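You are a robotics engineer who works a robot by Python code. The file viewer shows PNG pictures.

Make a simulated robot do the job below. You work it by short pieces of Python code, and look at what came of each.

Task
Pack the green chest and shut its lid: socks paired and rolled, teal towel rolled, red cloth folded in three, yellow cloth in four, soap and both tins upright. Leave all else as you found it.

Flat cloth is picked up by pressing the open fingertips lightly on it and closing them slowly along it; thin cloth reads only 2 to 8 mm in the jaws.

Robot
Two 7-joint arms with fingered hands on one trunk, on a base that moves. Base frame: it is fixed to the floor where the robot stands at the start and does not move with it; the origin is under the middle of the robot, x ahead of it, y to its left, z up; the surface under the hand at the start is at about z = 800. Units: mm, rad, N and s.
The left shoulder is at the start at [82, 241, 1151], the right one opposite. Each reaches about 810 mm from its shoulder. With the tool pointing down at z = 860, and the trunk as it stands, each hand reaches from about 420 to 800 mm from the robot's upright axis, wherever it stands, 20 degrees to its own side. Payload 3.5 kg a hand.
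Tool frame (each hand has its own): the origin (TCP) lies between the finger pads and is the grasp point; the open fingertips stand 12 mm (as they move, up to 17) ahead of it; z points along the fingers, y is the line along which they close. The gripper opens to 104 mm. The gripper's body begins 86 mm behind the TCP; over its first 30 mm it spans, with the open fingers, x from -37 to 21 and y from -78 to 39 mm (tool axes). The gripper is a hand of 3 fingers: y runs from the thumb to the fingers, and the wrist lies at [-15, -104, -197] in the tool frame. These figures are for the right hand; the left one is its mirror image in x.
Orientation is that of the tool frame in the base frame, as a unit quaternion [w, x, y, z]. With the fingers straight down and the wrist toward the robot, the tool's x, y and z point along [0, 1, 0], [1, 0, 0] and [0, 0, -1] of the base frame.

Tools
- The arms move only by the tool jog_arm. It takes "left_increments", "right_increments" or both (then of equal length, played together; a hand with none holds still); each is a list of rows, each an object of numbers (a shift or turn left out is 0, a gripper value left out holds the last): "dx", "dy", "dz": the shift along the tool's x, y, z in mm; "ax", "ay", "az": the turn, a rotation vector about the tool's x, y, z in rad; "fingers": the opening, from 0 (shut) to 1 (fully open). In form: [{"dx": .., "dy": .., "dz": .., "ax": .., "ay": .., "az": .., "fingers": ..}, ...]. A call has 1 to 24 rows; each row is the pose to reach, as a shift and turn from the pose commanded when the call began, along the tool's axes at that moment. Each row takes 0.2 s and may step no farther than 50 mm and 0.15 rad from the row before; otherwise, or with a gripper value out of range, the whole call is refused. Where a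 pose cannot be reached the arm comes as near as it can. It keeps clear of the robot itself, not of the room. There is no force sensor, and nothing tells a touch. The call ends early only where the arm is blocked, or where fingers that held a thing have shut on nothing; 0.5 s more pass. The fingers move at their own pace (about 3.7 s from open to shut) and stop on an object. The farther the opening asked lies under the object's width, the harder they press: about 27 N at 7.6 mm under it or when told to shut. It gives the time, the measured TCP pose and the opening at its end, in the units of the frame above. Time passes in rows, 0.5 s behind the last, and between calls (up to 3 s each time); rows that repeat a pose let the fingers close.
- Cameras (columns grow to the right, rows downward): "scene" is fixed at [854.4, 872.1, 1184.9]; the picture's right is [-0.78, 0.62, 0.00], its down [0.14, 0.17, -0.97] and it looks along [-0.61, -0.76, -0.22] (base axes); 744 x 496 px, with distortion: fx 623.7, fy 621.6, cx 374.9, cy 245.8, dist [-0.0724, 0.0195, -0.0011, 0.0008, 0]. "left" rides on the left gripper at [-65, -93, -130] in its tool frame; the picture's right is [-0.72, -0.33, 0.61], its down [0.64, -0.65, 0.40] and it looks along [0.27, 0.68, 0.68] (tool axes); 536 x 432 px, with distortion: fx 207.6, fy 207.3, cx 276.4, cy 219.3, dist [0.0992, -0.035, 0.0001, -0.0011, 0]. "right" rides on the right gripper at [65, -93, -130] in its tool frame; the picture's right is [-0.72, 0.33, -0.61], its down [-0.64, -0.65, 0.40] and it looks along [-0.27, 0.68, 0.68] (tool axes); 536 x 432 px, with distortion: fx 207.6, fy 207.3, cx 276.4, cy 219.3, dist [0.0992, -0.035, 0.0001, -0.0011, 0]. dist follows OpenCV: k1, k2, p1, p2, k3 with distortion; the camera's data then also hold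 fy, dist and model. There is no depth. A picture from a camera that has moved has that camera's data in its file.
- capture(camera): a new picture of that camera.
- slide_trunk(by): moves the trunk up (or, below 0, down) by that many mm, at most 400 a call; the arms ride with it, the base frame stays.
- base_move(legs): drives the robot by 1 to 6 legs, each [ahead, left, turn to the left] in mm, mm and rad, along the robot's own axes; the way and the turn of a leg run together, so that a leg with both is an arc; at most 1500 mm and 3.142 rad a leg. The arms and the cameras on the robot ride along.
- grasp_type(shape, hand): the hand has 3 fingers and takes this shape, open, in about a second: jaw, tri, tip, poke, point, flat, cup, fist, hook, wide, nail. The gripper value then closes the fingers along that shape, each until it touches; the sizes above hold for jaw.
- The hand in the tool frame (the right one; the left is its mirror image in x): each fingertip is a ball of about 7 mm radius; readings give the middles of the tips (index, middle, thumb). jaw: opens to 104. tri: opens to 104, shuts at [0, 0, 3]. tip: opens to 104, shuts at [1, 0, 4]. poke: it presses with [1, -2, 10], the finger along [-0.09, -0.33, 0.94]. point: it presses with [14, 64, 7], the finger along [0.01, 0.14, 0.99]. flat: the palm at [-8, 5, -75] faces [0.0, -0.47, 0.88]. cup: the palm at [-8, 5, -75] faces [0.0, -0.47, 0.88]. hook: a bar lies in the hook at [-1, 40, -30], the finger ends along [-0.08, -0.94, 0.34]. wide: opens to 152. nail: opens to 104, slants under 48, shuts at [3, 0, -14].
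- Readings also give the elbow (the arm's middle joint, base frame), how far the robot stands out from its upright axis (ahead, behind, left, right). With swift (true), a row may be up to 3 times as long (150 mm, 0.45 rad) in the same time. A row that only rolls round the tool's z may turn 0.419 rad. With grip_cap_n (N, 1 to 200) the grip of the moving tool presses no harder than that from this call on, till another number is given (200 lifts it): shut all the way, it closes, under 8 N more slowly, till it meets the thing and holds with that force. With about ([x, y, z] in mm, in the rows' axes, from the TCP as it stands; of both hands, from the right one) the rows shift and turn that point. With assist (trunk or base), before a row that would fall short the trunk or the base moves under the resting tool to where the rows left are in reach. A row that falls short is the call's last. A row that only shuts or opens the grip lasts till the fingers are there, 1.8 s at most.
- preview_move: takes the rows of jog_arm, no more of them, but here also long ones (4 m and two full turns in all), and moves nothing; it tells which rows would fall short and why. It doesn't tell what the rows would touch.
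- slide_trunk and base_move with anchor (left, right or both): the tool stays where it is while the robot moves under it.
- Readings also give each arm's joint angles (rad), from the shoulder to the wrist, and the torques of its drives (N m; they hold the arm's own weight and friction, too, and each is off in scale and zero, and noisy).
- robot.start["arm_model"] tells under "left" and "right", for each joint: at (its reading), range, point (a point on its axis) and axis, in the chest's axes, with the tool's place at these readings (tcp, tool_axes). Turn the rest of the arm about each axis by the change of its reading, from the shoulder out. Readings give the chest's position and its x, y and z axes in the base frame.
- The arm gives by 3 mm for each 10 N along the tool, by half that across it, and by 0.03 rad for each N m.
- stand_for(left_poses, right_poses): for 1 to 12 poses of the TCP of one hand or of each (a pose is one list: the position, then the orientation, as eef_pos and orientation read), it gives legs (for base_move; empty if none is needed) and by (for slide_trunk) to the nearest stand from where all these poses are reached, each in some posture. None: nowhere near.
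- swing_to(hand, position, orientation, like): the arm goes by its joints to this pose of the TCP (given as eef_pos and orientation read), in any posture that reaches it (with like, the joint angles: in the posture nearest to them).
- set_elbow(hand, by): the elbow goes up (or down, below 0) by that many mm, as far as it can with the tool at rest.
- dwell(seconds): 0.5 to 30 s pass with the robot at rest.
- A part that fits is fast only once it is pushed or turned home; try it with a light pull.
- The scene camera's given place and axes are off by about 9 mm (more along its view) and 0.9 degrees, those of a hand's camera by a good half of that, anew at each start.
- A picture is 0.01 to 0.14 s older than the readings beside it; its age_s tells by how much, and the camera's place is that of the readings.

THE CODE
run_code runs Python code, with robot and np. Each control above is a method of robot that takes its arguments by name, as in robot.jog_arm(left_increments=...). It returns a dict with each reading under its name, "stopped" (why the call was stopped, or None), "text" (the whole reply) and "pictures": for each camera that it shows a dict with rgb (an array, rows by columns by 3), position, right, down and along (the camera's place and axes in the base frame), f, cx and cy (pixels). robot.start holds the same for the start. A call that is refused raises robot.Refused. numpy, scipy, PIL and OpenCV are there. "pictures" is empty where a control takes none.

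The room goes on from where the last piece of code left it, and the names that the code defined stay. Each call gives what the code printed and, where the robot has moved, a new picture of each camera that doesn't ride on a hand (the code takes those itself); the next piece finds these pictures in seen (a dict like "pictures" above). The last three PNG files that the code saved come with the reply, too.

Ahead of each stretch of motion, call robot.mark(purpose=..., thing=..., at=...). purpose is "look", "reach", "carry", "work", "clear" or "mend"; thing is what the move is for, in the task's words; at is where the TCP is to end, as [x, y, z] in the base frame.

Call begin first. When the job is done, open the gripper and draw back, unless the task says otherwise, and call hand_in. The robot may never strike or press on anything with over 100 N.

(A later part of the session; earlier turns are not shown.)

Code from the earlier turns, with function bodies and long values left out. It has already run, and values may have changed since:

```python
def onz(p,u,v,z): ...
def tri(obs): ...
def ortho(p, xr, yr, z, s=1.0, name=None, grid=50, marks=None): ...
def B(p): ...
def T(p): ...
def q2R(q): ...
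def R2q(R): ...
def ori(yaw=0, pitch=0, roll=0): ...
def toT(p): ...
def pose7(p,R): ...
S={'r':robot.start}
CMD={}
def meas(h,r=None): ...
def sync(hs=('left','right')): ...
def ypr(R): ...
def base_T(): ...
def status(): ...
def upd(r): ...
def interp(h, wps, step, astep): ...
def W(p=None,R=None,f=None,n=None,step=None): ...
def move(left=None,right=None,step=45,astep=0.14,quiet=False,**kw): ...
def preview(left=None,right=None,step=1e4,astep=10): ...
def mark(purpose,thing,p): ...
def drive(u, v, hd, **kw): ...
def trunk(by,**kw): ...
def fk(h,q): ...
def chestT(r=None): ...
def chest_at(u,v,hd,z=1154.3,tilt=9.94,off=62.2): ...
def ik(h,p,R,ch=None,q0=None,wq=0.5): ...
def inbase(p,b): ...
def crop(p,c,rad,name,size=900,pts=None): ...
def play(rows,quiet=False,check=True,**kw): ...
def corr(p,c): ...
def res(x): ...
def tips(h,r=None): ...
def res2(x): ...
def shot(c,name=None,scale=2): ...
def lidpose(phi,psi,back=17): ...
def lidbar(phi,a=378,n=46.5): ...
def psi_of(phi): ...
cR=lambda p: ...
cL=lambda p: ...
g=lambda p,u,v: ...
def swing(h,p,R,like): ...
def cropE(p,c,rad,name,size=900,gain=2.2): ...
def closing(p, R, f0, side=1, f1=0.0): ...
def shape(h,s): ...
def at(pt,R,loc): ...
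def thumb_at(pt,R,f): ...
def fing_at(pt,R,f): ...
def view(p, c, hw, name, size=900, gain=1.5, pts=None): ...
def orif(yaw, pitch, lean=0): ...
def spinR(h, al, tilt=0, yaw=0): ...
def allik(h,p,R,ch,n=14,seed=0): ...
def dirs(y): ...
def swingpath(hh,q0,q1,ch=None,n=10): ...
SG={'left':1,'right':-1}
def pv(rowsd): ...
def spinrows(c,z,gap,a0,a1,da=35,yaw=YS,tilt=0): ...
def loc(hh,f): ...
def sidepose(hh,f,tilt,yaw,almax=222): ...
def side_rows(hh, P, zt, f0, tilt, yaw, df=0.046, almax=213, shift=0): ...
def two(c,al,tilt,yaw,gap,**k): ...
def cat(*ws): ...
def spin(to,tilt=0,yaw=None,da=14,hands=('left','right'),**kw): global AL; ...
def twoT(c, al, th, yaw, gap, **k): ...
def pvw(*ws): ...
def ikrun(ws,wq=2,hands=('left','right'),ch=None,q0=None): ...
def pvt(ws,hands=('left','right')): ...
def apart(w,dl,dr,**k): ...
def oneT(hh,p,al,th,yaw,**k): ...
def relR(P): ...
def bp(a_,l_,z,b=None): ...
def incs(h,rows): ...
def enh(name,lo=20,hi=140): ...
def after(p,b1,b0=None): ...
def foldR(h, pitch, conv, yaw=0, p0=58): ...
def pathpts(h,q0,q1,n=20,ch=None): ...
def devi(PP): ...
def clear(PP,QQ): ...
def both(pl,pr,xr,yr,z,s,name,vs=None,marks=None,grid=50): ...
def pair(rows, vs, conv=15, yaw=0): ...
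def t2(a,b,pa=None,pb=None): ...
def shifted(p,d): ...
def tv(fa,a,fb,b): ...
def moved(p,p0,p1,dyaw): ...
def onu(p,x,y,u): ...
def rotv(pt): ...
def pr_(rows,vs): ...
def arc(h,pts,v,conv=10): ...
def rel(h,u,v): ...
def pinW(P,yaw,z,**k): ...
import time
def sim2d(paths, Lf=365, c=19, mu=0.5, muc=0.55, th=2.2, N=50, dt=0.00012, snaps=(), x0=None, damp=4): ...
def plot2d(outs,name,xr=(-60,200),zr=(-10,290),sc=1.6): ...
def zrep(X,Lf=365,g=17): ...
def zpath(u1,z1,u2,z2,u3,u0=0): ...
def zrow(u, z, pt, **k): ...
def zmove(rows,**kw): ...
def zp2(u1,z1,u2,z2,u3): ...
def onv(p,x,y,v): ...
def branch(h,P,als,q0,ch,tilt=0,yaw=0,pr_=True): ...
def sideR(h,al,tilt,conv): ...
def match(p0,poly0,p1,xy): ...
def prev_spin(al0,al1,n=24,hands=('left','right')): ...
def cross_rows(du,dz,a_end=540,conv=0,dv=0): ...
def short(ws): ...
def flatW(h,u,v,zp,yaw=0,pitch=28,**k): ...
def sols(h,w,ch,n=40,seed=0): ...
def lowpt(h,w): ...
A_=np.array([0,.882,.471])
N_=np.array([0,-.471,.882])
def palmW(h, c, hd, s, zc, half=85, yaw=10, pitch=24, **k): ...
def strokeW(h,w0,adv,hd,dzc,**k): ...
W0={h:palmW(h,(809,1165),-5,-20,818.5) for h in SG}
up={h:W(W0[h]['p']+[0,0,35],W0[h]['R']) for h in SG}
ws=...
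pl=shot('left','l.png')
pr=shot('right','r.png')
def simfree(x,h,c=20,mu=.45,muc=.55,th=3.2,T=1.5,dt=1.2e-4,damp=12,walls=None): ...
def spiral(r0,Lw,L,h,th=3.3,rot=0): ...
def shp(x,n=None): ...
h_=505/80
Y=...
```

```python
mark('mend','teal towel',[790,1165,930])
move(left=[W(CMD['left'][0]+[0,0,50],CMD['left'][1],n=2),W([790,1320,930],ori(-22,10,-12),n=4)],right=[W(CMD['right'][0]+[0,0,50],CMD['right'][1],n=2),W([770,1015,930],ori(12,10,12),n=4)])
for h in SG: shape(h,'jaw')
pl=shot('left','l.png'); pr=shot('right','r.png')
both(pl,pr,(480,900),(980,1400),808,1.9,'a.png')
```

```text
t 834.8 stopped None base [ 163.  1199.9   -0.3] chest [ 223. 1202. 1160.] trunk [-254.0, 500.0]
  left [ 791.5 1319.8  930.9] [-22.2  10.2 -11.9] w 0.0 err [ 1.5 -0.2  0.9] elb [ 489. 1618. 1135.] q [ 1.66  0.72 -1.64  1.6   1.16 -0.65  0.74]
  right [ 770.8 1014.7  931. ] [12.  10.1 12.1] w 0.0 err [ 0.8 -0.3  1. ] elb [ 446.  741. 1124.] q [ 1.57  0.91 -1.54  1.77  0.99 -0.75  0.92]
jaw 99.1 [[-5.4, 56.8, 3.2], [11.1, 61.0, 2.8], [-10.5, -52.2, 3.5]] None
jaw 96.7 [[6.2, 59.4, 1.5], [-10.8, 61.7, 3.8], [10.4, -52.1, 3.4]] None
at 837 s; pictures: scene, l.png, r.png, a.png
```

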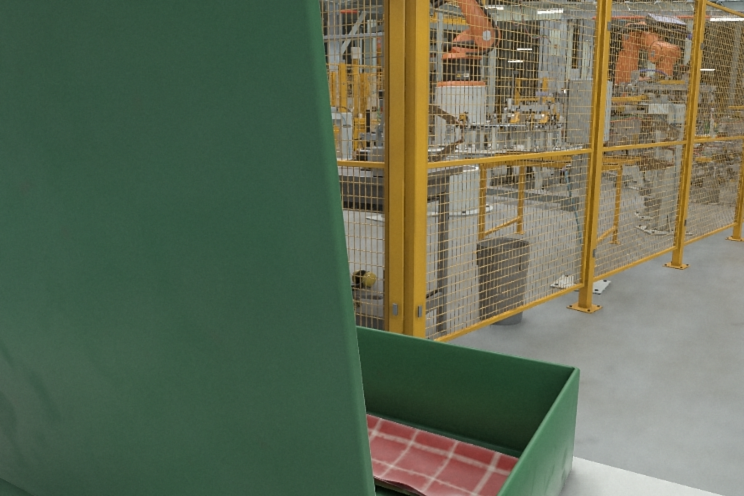

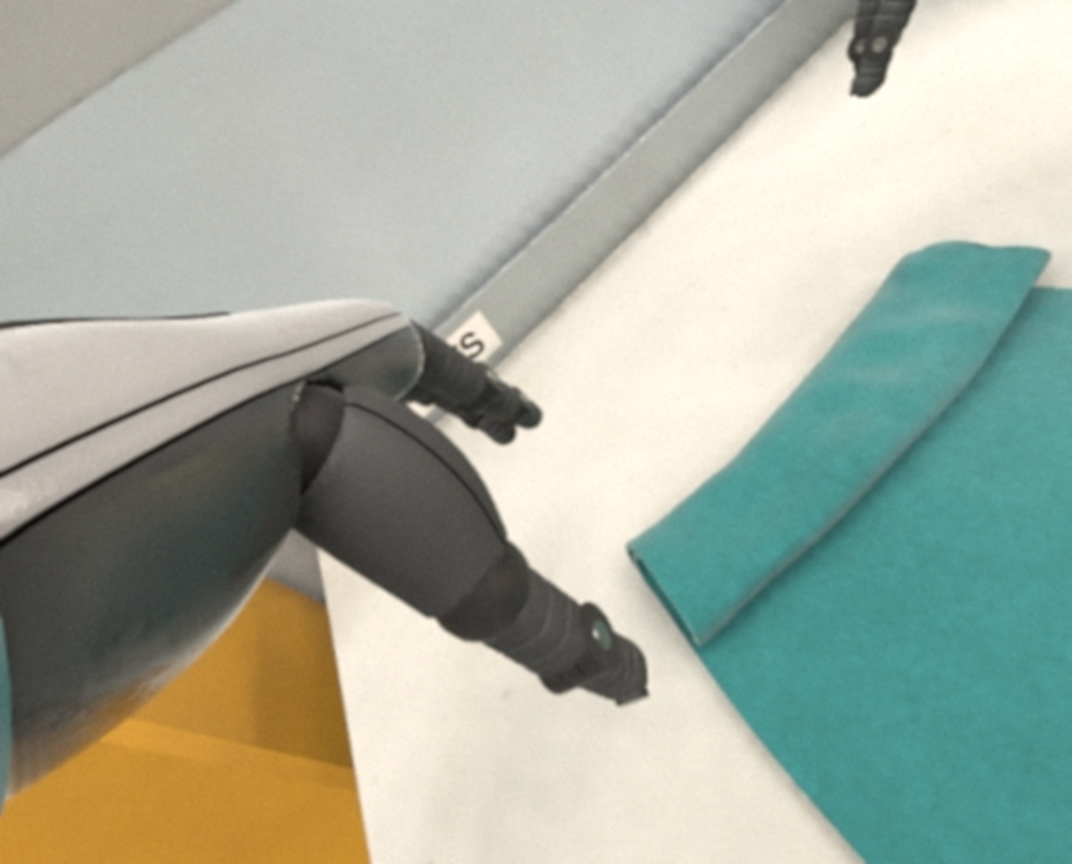

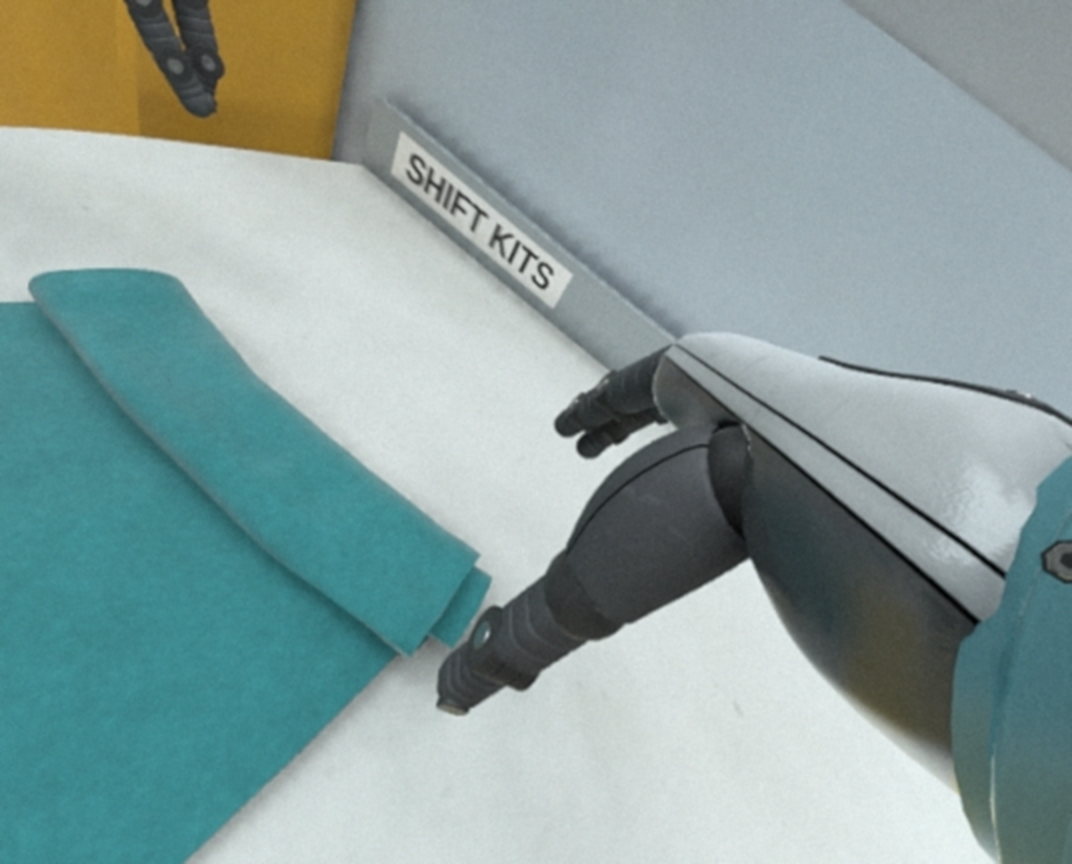

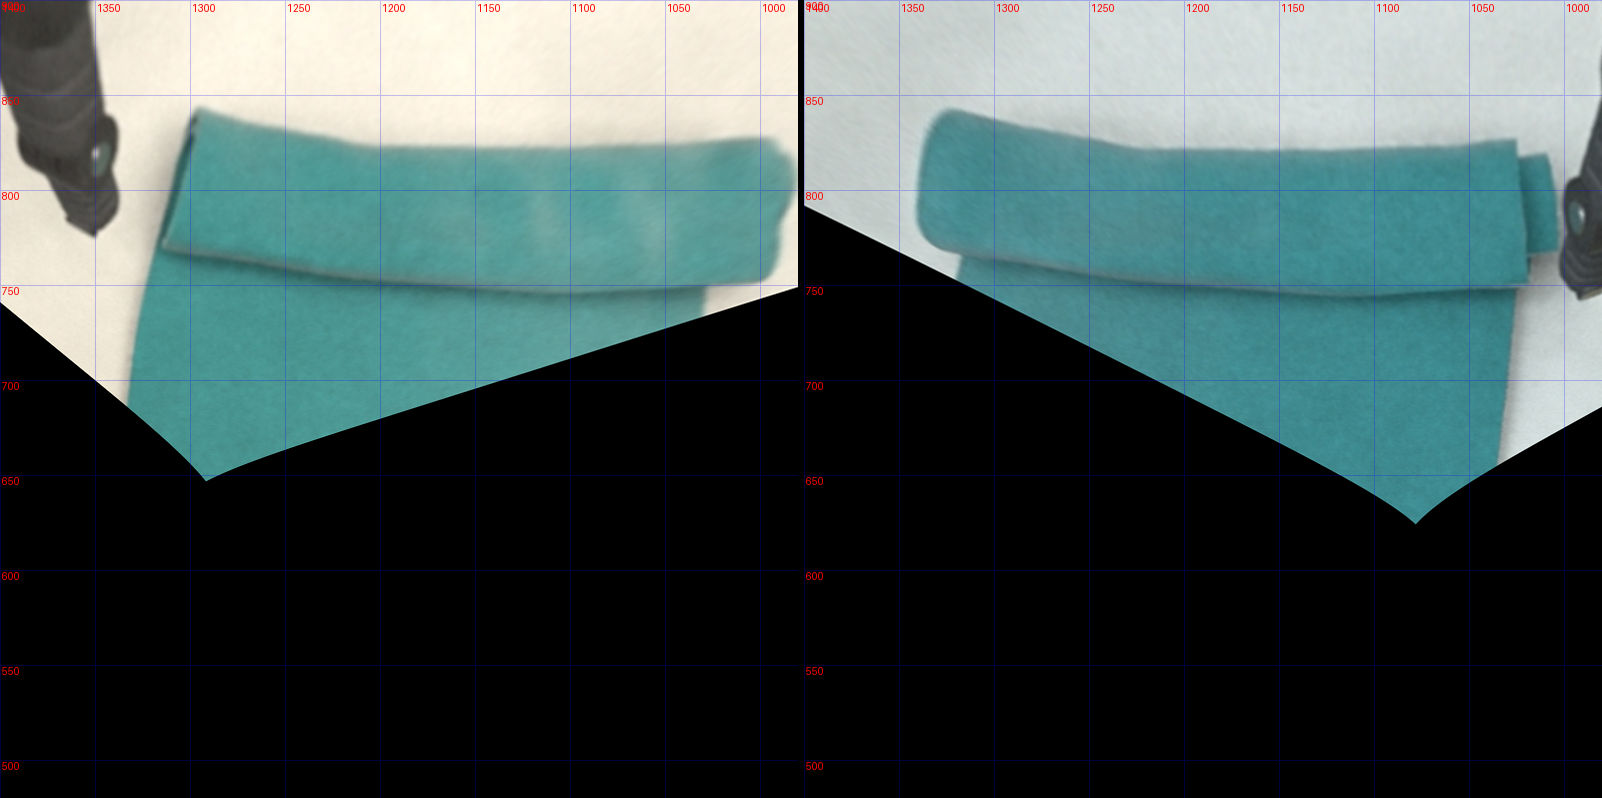

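```python
PG={'left':(802.5,1285),'right':(786,1044)};YG=-3.8;TL=30
SR={h:side_rows(h,PG[h],811.5,.9,TL,YG,almax=200) for h in SG}
for h in SG:
    for i in (0,10,-1):
        w=SR[h][i];i_,m_,t_=loc(h,w['f']);print(h,round(w['f'],2),w['p'].round(),[(w['R']@a+w['p']).round().tolist() for a in(i_,m_,t_)],lowpt(h,w))
pre={h:W(SR[h][0]['p']+[0,SG[h]*8,45],SR[h][0]['R'],f=.9) for h in SG}
w0={h:SR[h][0] for h in SG};w1={h:SR[h][-1] for h in SG}
gap=np.linalg.norm(w1['left']['p']-w1['right']['p']);print('gap',gap)
lift=[two([775,1168,880],208,20,-3,gap+2),two([725,1180,980],225,8,-1,gap+2),two([660,1200,1100],245,0,0,gap+2)]
seq=[pre,w0,w1]+lift
ikrun(seq)
print(short(seq+[two([660,1200,1100],a,0,0,gap+2) for a in range(270,530,25)]))
```

```text
left 0.9 [ 802. 1285.  818.] [[854.0, 1273.0, 827.0], [857.0, 1280.0, 812.0], [748.0, 1290.0, 812.0]] 799.0
left 0.45 [ 802. 1285.  818.] [[830.0, 1274.0, 826.0], [834.0, 1282.0, 812.0], [771.0, 1288.0, 812.0]] 798.0
left 0.0 [ 801. 1285.  820.] [[805.0, 1278.0, 825.0], [811.0, 1285.0, 812.0], [794.0, 1285.0, 817.0]] 799.0
right 0.9 [ 786. 1044.  818.] [[839.0, 1049.0, 827.0], [841.0, 1041.0, 812.0], [731.0, 1047.0, 812.0]] 799.0
right 0.45 [ 785. 1044.  818.] [[815.0, 1051.0, 826.0], [817.0, 1043.0, 812.0], [755.0, 1045.0, 812.0]] 798.0
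right 0.0 [ 785. 1044.  820.] [[790.0, 1051.0, 825.0], [795.0, 1043.0, 812.0], [777.0, 1045.0, 817.0]] 799.0
gap 242.28703051561348
left [ 1.63  0.54 -2.23  1.14  0.91  0.47  1.85] 0.1 elb [ 511. 1576. 1109.] wr [ 713. 1483.  938.] cam [ 709. 1385.  975.]
left [ 1.5   0.45 -2.21  0.98  0.92  0.54  1.84] 0.0 elb [ 513. 1553. 1074.] wr [ 713. 1475.  893.] cam [ 709. 1377.  930.]
left [ 1.43  0.41 -2.18  0.81  0.86  0.75  1.71] 0.0 elb [ 511. 1539. 1053.] wr [ 721. 1487.  876.] cam [ 698. 1390.  911.]
left [ 1.44  0.53 -2.08  0.98  0.9   0.87  1.58] 0.0 elb [ 500. 1573. 1063.] wr [ 707. 1501.  889.] cam [ 675. 1413.  937.]
left [ 1.45  0.76 -1.93  1.35  0.94  1.    1.28] 0.0 elb [ 469. 1630. 1080.] wr [ 668. 1510.  924.] cam [ 618. 1436.  978.]
left [ 1.52  0.99 -1.81  1.71  0.92  1.07  1.04] 0.0 elb [ 428. 1678. 1110.] wr [ 630. 1519.  999.] cam [ 562. 1452. 1043.]
right [ 1.56  0.79 -2.06  1.33  0.85  0.36  1.77] 0.1 elb [ 466.  764. 1102.] wr [672. 859. 938.] cam [681. 957. 975.]
right [ 1.43  0.71 -2.02  1.19  0.87  0.42  1.72] 0.0 elb [ 472.  784. 1070.] wr [672. 867. 893.] cam [681. 965. 930.]
right [ 1.37  0.67 -2.    1.05  0.8   0.63  1.6 ] 0.0 elb [ 473.  794. 1055.] wr [679. 855. 876.] cam [669. 953. 911.]
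right [ 1.37  0.74 -1.93  1.13  0.81  0.81  1.55] 0.0 elb [ 462.  777. 1060.] wr [673. 844. 889.] cam [650. 935. 937.]
right [ 1.37  0.86 -1.8   1.36  0.82  1.    1.36] 0.0 elb [ 442.  750. 1072.] wr [656. 852. 924.] cam [609. 928. 978.]
right [ 1.42  0.99 -1.66  1.7   0.84  1.03  1.1 ] 0.0 elb [ 419.  723. 1095.] wr [630. 881. 999.] cam [ 562.  948. 1043.]
{'left': ' row 12, 13, 14, 15, 16, 17 (row 12: joint 6, 7 at its end (', 'right': 'ok'}
at 839 s; pictures: scene
```

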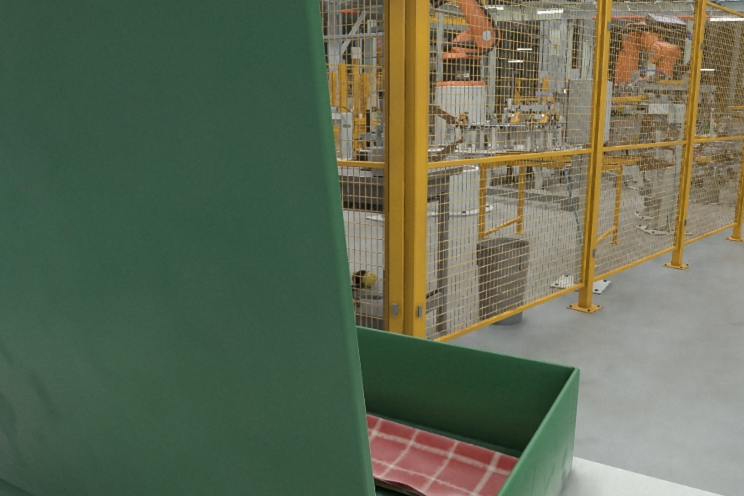

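```python
PG={'left':(803,1289),'right':(786.5,1042)}
SR={h:side_rows(h,PG[h],811.5,.9,TL,YG,almax=200) for h in SG}
pre={h:W(SR[h][0]['p']+[0,SG[h]*8,50],SR[h][0]['R'],f=.9) for h in SG}
mark('reach','teal towel',[795,1165,818])
LK={'left':[1.5,0.54,-2.0,1.14,0.7,0.42,1.9],'right':[1.45,0.79,-1.9,1.33,0.7,0.32,1.85]}
for h in SG:
    q,e,pts=ik(h,pre[h]['p'],pre[h]['R'],None,LK[h]);PP=pathpts(h,S['r'][h+'_joint angles'],q);print(h,devi(PP).round(),PP[:,:,2].min(0).round())
for h in SG: swing(h,pre[h]['p'],pre[h]['R'],LK[h])
w0={h:SR[h][0] for h in SG};w1={h:SR[h][-1] for h in SG}
gap=np.linalg.norm(w1['left']['p']-w1['right']['p']);print('gap',gap)
lift=[two([775,1168,880],208,20,-3,gap+2),two([725,1180,980],225,8,-1,gap+2),two([660,1200,1100],245,0,0,gap+2)]
print(short([w0,w1]+lift+[two([660,1200,1100],a,0,0,gap+2) for a in range(270,550,25)]))
pl=shot('left','l.png'); pr=shot('right','r.png')
```

```text
left 36.0 [ 868.  980.  874.  862.  918.  943. 1021. 1099.]
right 27.0 [ 868.  980.  874.  862.  918.  943. 1019. 1096.]
goal [ 1.57  0.59 -2.08  1.15  0.68  0.42  1.99] 0.0 path [[821.0, 1311.0, 913.0], [833.0, 1304.0, 899.0], [827.0, 1298.0, 884.0]]
t 841.4 stopped None base [ 163.  1199.9   -0.3] chest [ 223. 1202. 1160.] trunk [-254.0, 500.0]
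  left [ 802.5 1296.2  867.4] [ -7.2   5.5 -59.8] w 95.5 err [0. 0. 0.] elb [ 503. 1588. 1098.] q [ 1.57  0.59 -2.07  1.15  0.66  0.42  2.  ]
  right [ 770.7 1014.6  930.4] [12.  10.1 12.1] w 100.2 err [ 0.7 -0.4  0.4] elb [ 446.  741. 1123.] q [ 1.57  0.91 -1.54  1.77  0.98 -0.75  0.92]
goal [ 1.51  0.82 -1.96  1.34  0.68  0.32  1.9 ] 0.0 path [[795.0, 1025.0, 913.0], [807.0, 1032.0, 897.0], [804.0, 1035.0, 882.0]]
t 843.4 stopped None base [ 163.  1199.9   -0.3] chest [ 223. 1202. 1160.] trunk [-254.0, 500.0]
  left [ 802.8 1296.3  867.4] [ -7.1   5.6 -59.8] w 95.5 err [0.3 0.1 0. ] elb [ 503. 1588. 1098.] q [ 1.57  0.59 -2.07  1.15  0.66  0.42  2.  ]
  right [ 786.4 1033.1  867.5] [-0.6  5.6 59.8] w 100.6 err [0. 0. 0.] elb [ 458.  759. 1095.] q [ 1.51  0.82 -1.96  1.33  0.67  0.32  1.91]
gap 248.27335818697122
{'left': 'ok', 'right': 'ok'}
at 844 s; pictures: scene, l.png, r.png
```

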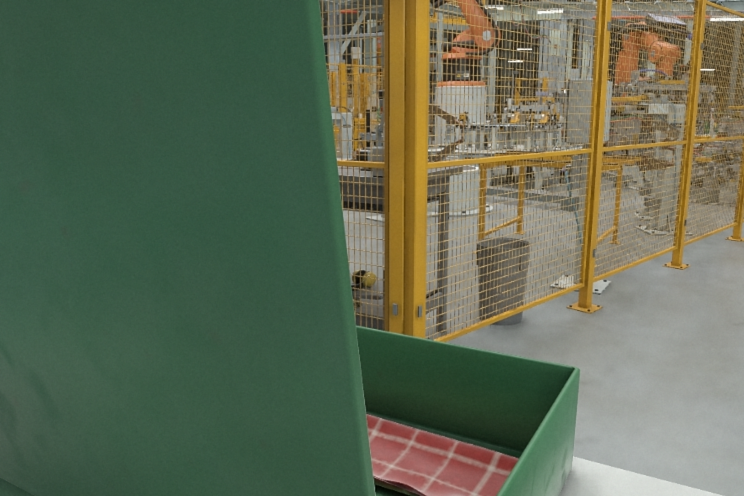

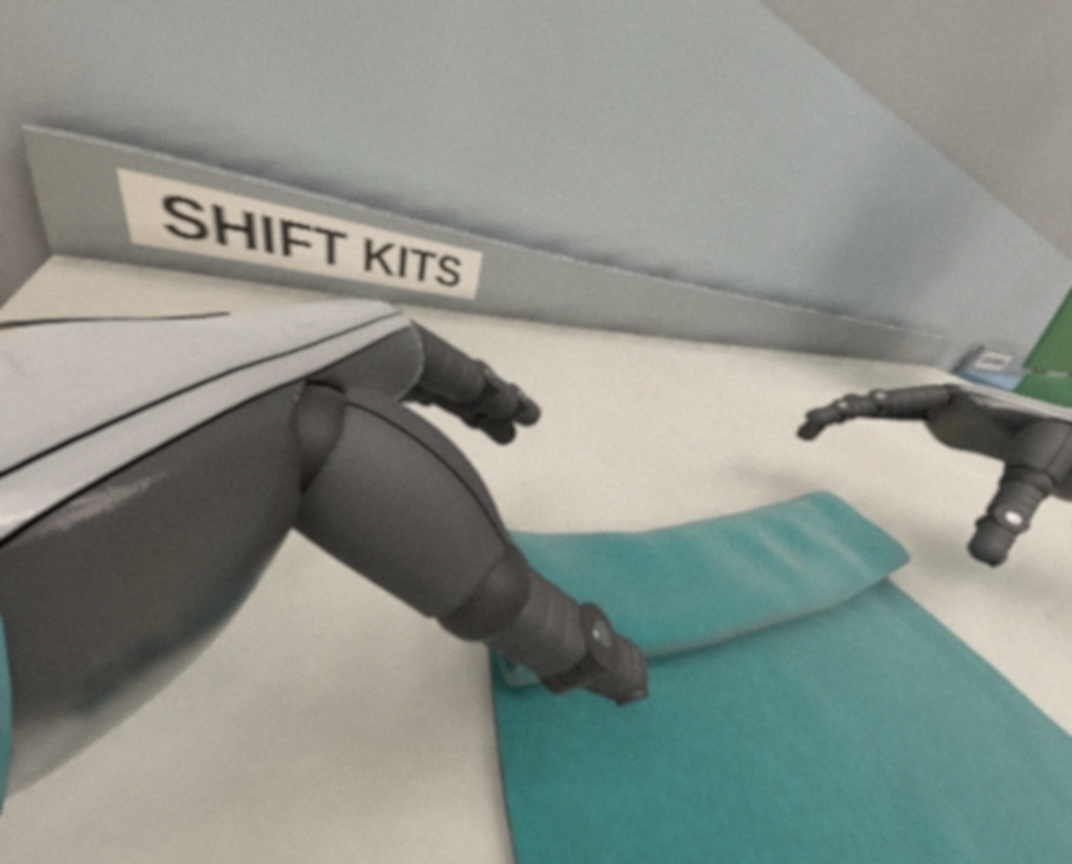

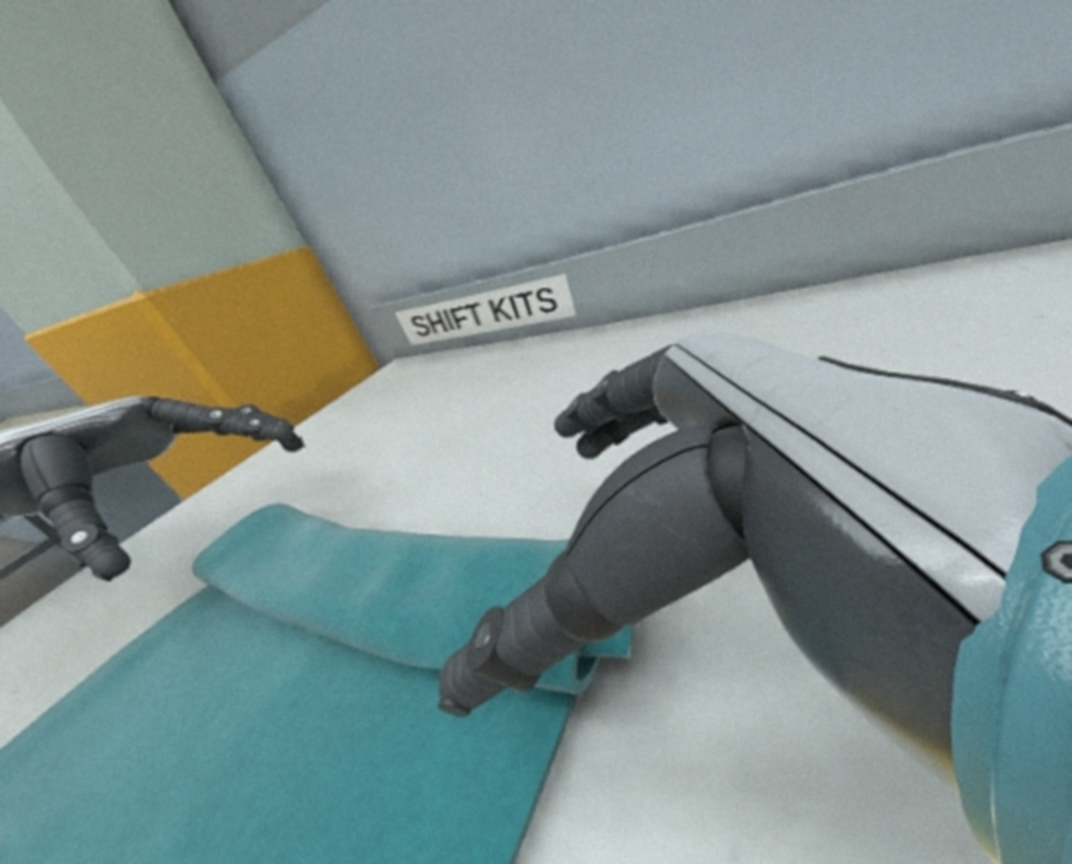

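```python
move(left=[dict(SR['left'][0],n=3)]+SR['left'][1:12],right=[dict(SR['right'][0],n=3)]+SR['right'][1:12],grip_cap_n=12)
print(tips('left').round(),tips('right').round())
pl=shot('left','l.png'); pr=shot('right','r.png')
```

```text
t 849.2 stopped None base [ 163.  1199.9   -0.3] chest [ 223. 1202. 1160.] trunk [-254.0, 500.0]
  left [ 802.8 1289.8  818.4] [ -9.5  10.  -59.7] w 41.0 err [0.4 0.7 0.5] elb [ 502. 1558. 1052.] q [ 1.4   0.48 -2.    0.91  0.64  0.57  1.9 ]
  right [ 785.6 1042.6  818.4] [ 2.   9.8 59.5] w 33.5 err [-0.2  0.7  0.5] elb [ 463.  782. 1053.] q [ 1.33  0.72 -1.87  1.14  0.66  0.46  1.78]
[[ 829. 1279.  826.]
 [ 832. 1288.  812.]
 [ 775. 1292.  812.]] [[ 805. 1049.  826.]
 [ 811. 1041.  812.]
 [ 763. 1044.  814.]]
at 850 s; pictures: scene, l.png, r.png
```

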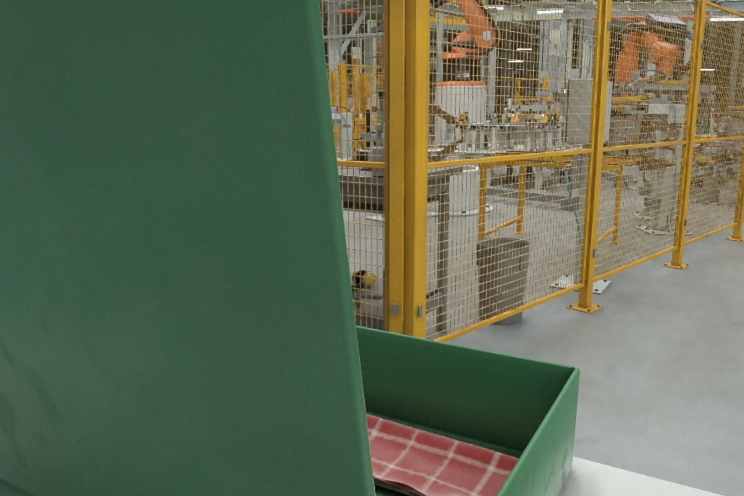

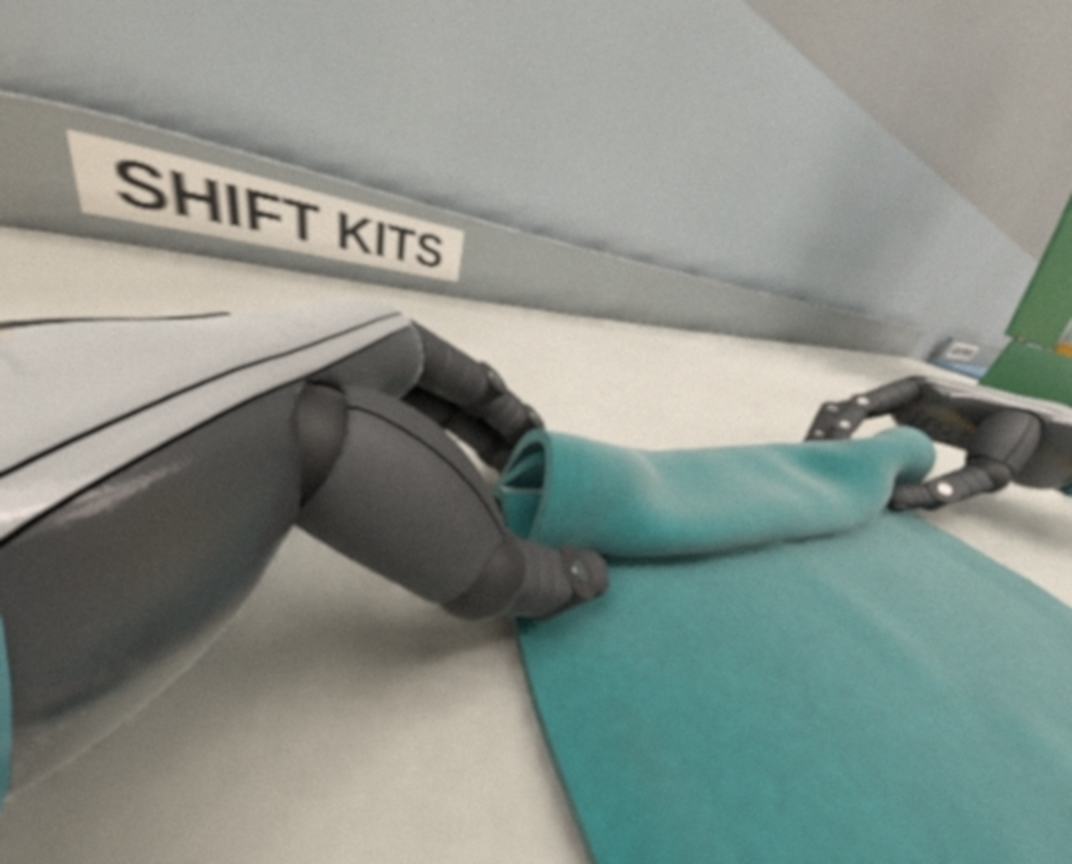

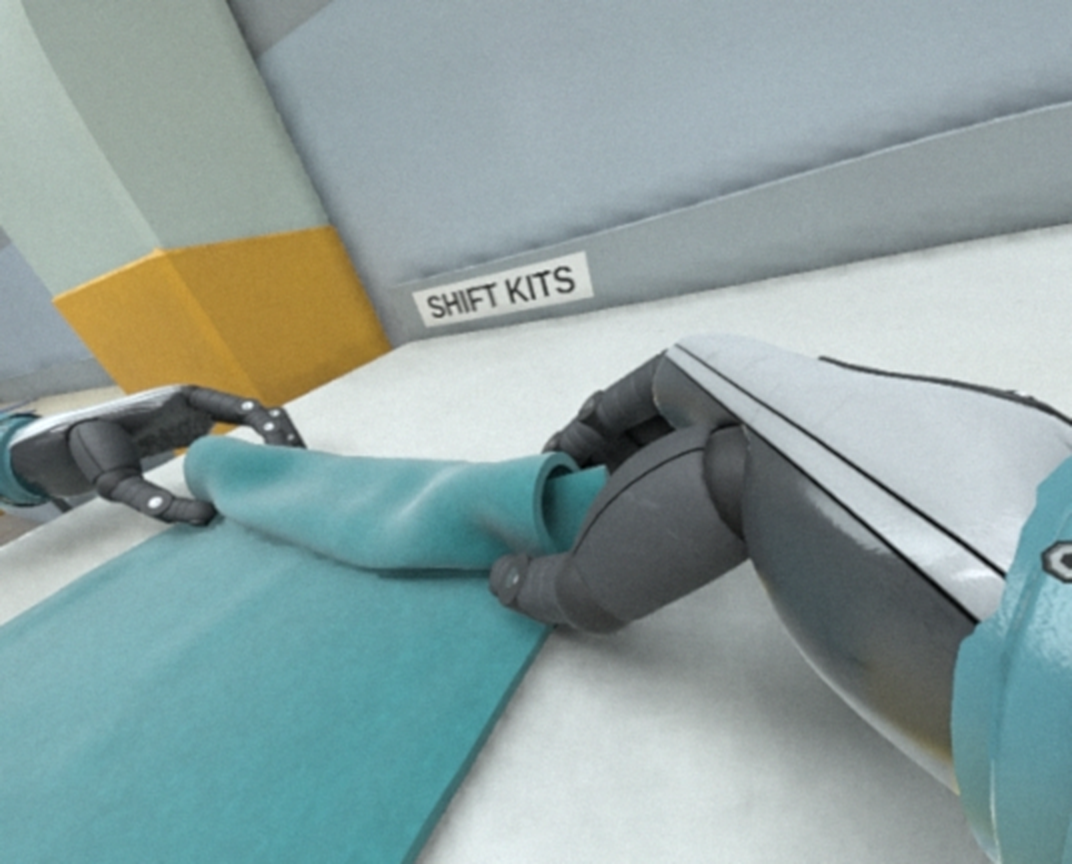

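```python
def upz(ws,dz):
    return [dict(w,p=w['p']+[0,0,dz*min(1,(i+1)/len(ws))]) for i,w in enumerate(ws)]
LR={h:upz(SR[h][12:],3) for h in SG}
move(left=LR['left']+[dict(LR['left'][-1],n=2)],right=LR['right']+[dict(LR['right'][-1],n=2)],grip_cap_n=12)
print(tips('left').round(),tips('right').round())
pl=shot('left','l.png'); pr=shot('right','r.png')
```

```text
t 852.2 stopped None base [ 163.  1199.9   -0.3] chest [ 223. 1202. 1160.] trunk [-254.0, 500.0]
  left [ 802.2 1289.5  823. ] [-13.9  17.3 -58.4] w 16.8 err [ 0.6  0.  -0.4] elb [ 502. 1550. 1042.] q [ 1.36  0.45 -1.96  0.81  0.61  0.7   1.81]
  right [ 785.2 1043.   823.5] [ 6.6 17.1 58.5] w 14.4 err [0.1 1.2 0.1] elb [ 465.  789. 1045.] q [ 1.3   0.69 -1.84  1.05  0.61  0.59  1.7 ]
[[ 812. 1281.  830.]
 [ 821. 1288.  817.]
 [ 790. 1289.  821.]] [[ 795. 1051.  830.]
 [ 802. 1042.  817.]
 [ 773. 1044.  821.]]
at 852 s; pictures: scene, l.png, r.png
```

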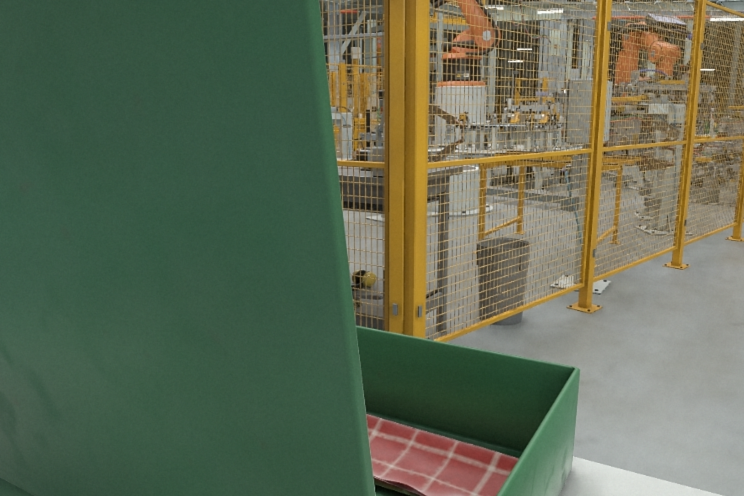

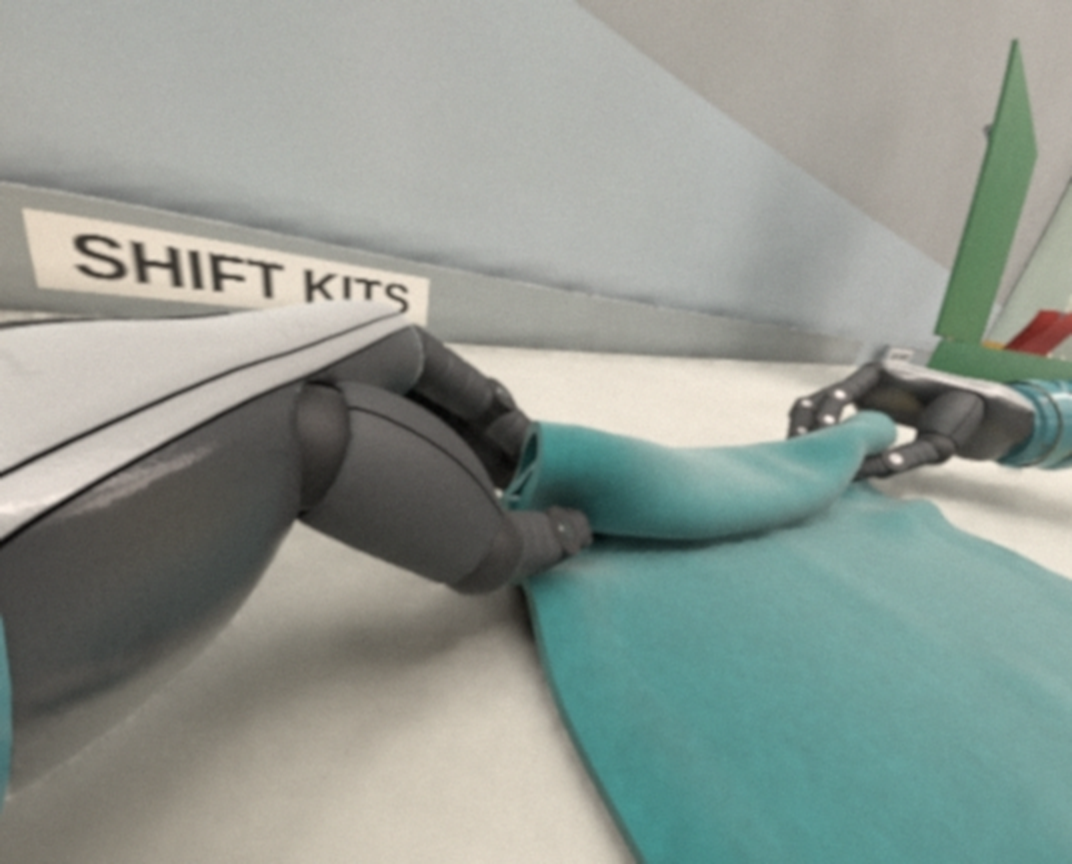

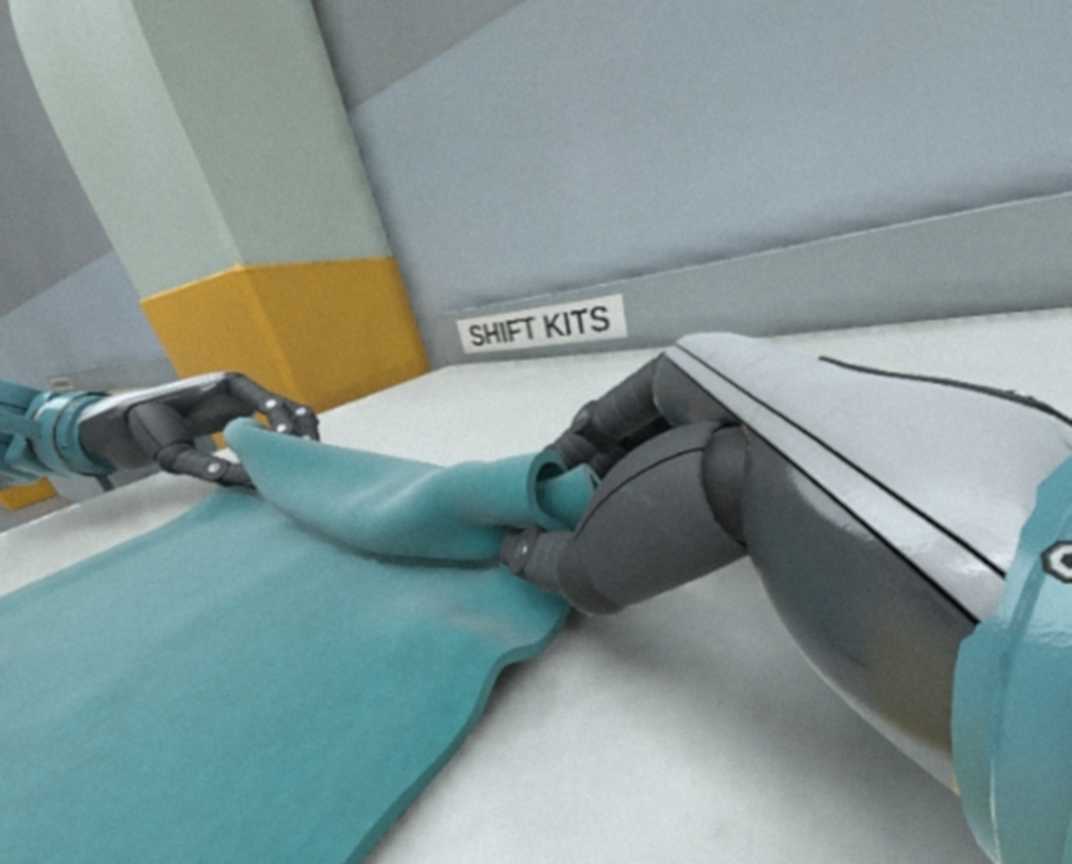

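```python
GAP=252;CW=np.array([660,1200,1100.]);YS=0
lift=[two([790,1166,850],202,25,-3.8,249),two([765,1170,900],210,15,-3,250),two([720,1182,990],226,5,-1,251),two(CW,245,0,0,GAP)]
print(short(lift+[two(CW,a,0,0,GAP) for a in range(270,550,25)]))
mark('work','teal towel',CW)
move(**cat(*lift),grip_cap_n=12);AL=245
pl=shot('left','l.png'); pr=shot('right','r.png')
```

```text
{'left': 'ok', 'right': 'ok'}
t 854.6 stopped None base [ 163.1 1199.9   -0.3] chest [ 224. 1202. 1159.] trunk [-254.0, 500.0]
  left [ 660.6 1326.1 1100.1] [  0.   64.8 -89.6] w 15.6 err [0.6 0.1 0.1] elb [ 412. 1683. 1080.] q [ 1.3   1.01 -1.5   1.72  0.77  0.97  1.15]
  right [ 660.6 1074.9 1100.4] [ 0.4 64.7 89.4] w 13.7 err [0.6 0.9 0.4] elb [ 408.  722. 1073.] q [ 1.25  1.   -1.43  1.71  0.71  0.96  1.19]
at 855 s; pictures: scene, l.png, r.png
```

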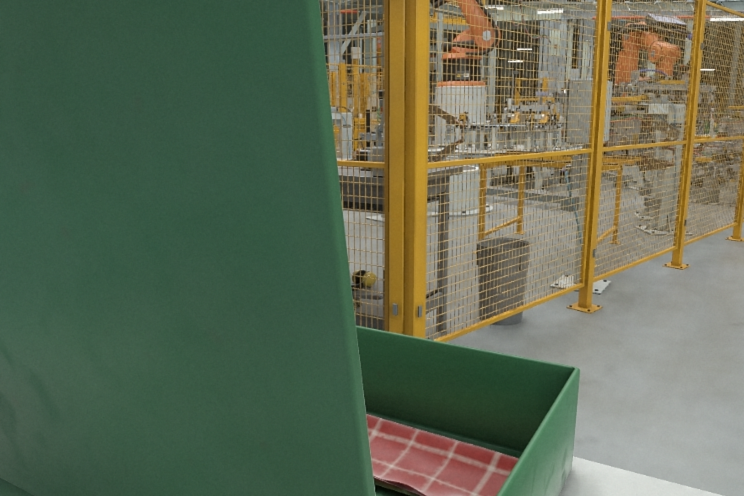

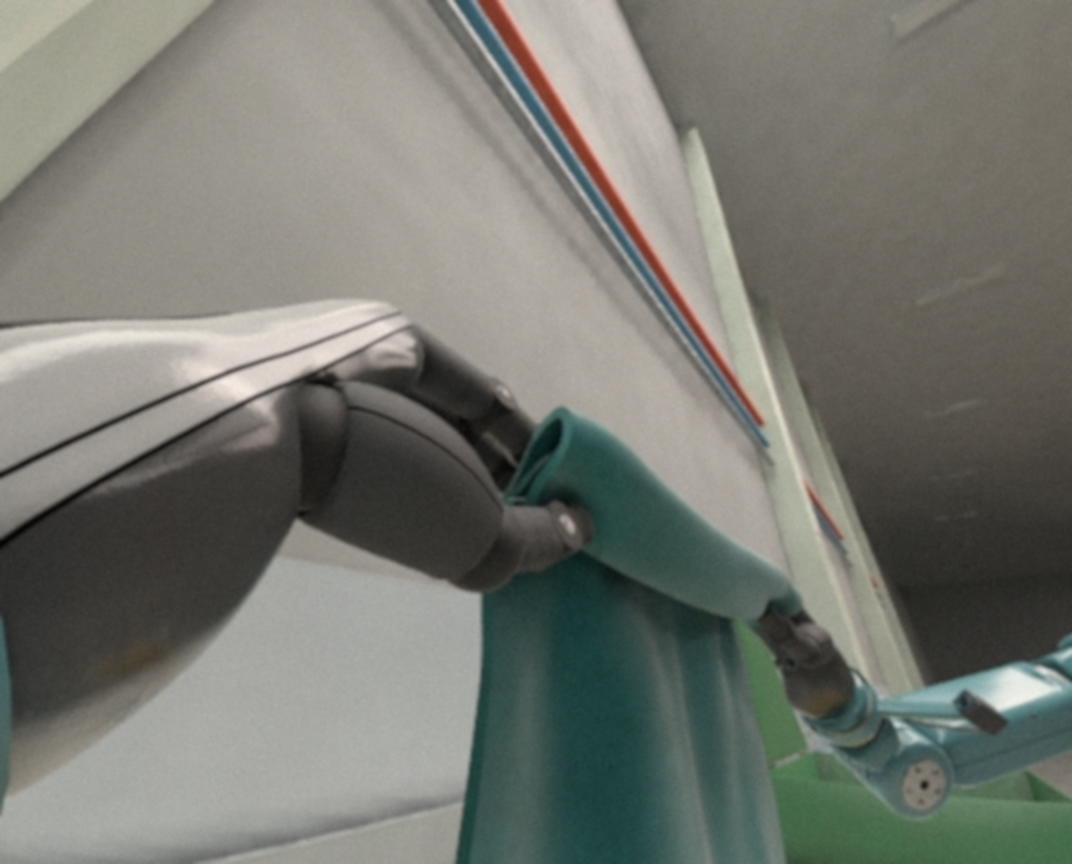

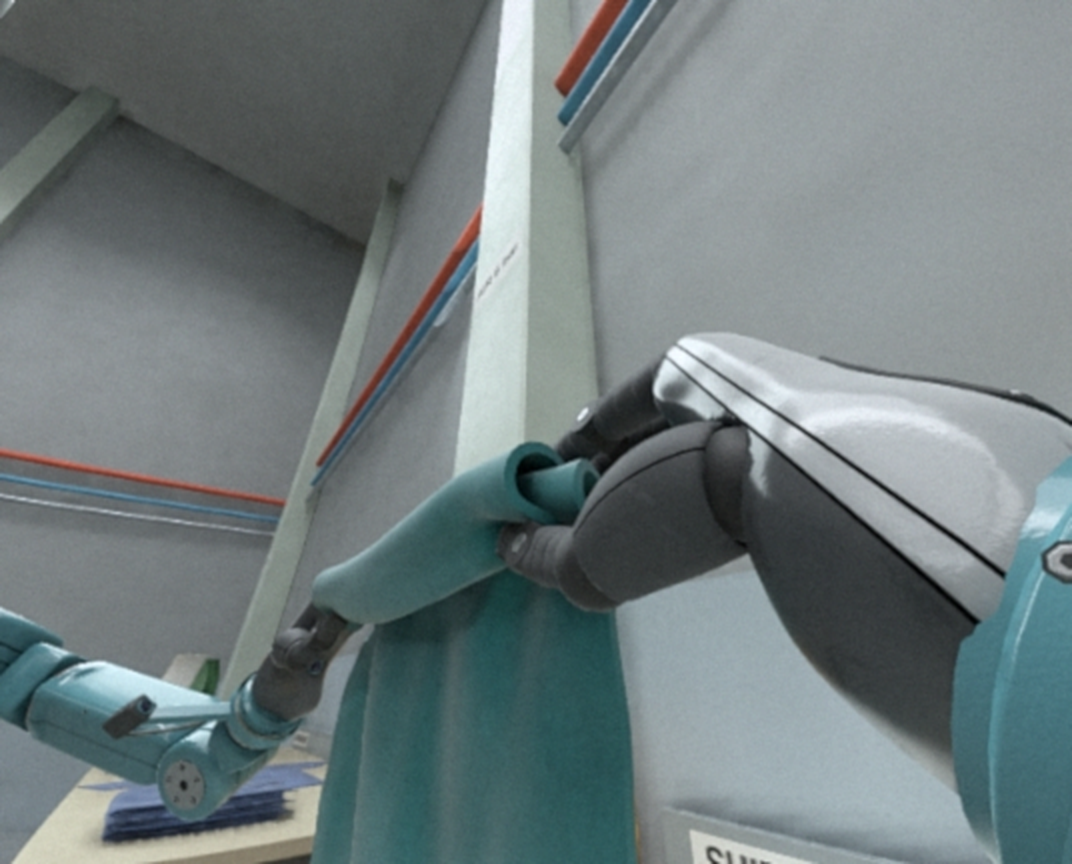

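```python
spin(410,da=12,grip_cap_n=12)
pl=shot('left','a.png'); pr=shot('right','b.png')
```

```text
t 861.6 stopped None base [ 163.1 1199.9   -0.3] chest [ 223. 1202. 1160.] trunk [-254.0, 500.0]
  left [ 660.5 1325.7 1100.2] [-179.6  -50.1   90.1] w 14.0 err [ 0.5 -0.3  0.2] elb [ 469. 1644. 1135.] q [ 1.6   0.82 -1.24  1.41 -0.62  1.57 -0.52]
  right [ 660.7 1074.3 1100.9] [-179.8  -49.8  -90.1] w 12.5 err [0.7 0.3 0.9] elb [ 469.  763. 1128.] q [ 1.57  0.8  -1.18  1.38 -0.65  1.61 -0.5 ]
left ang err 0.3
right ang err 0.3
at 862 s; pictures: scene, a.png, b.png
```

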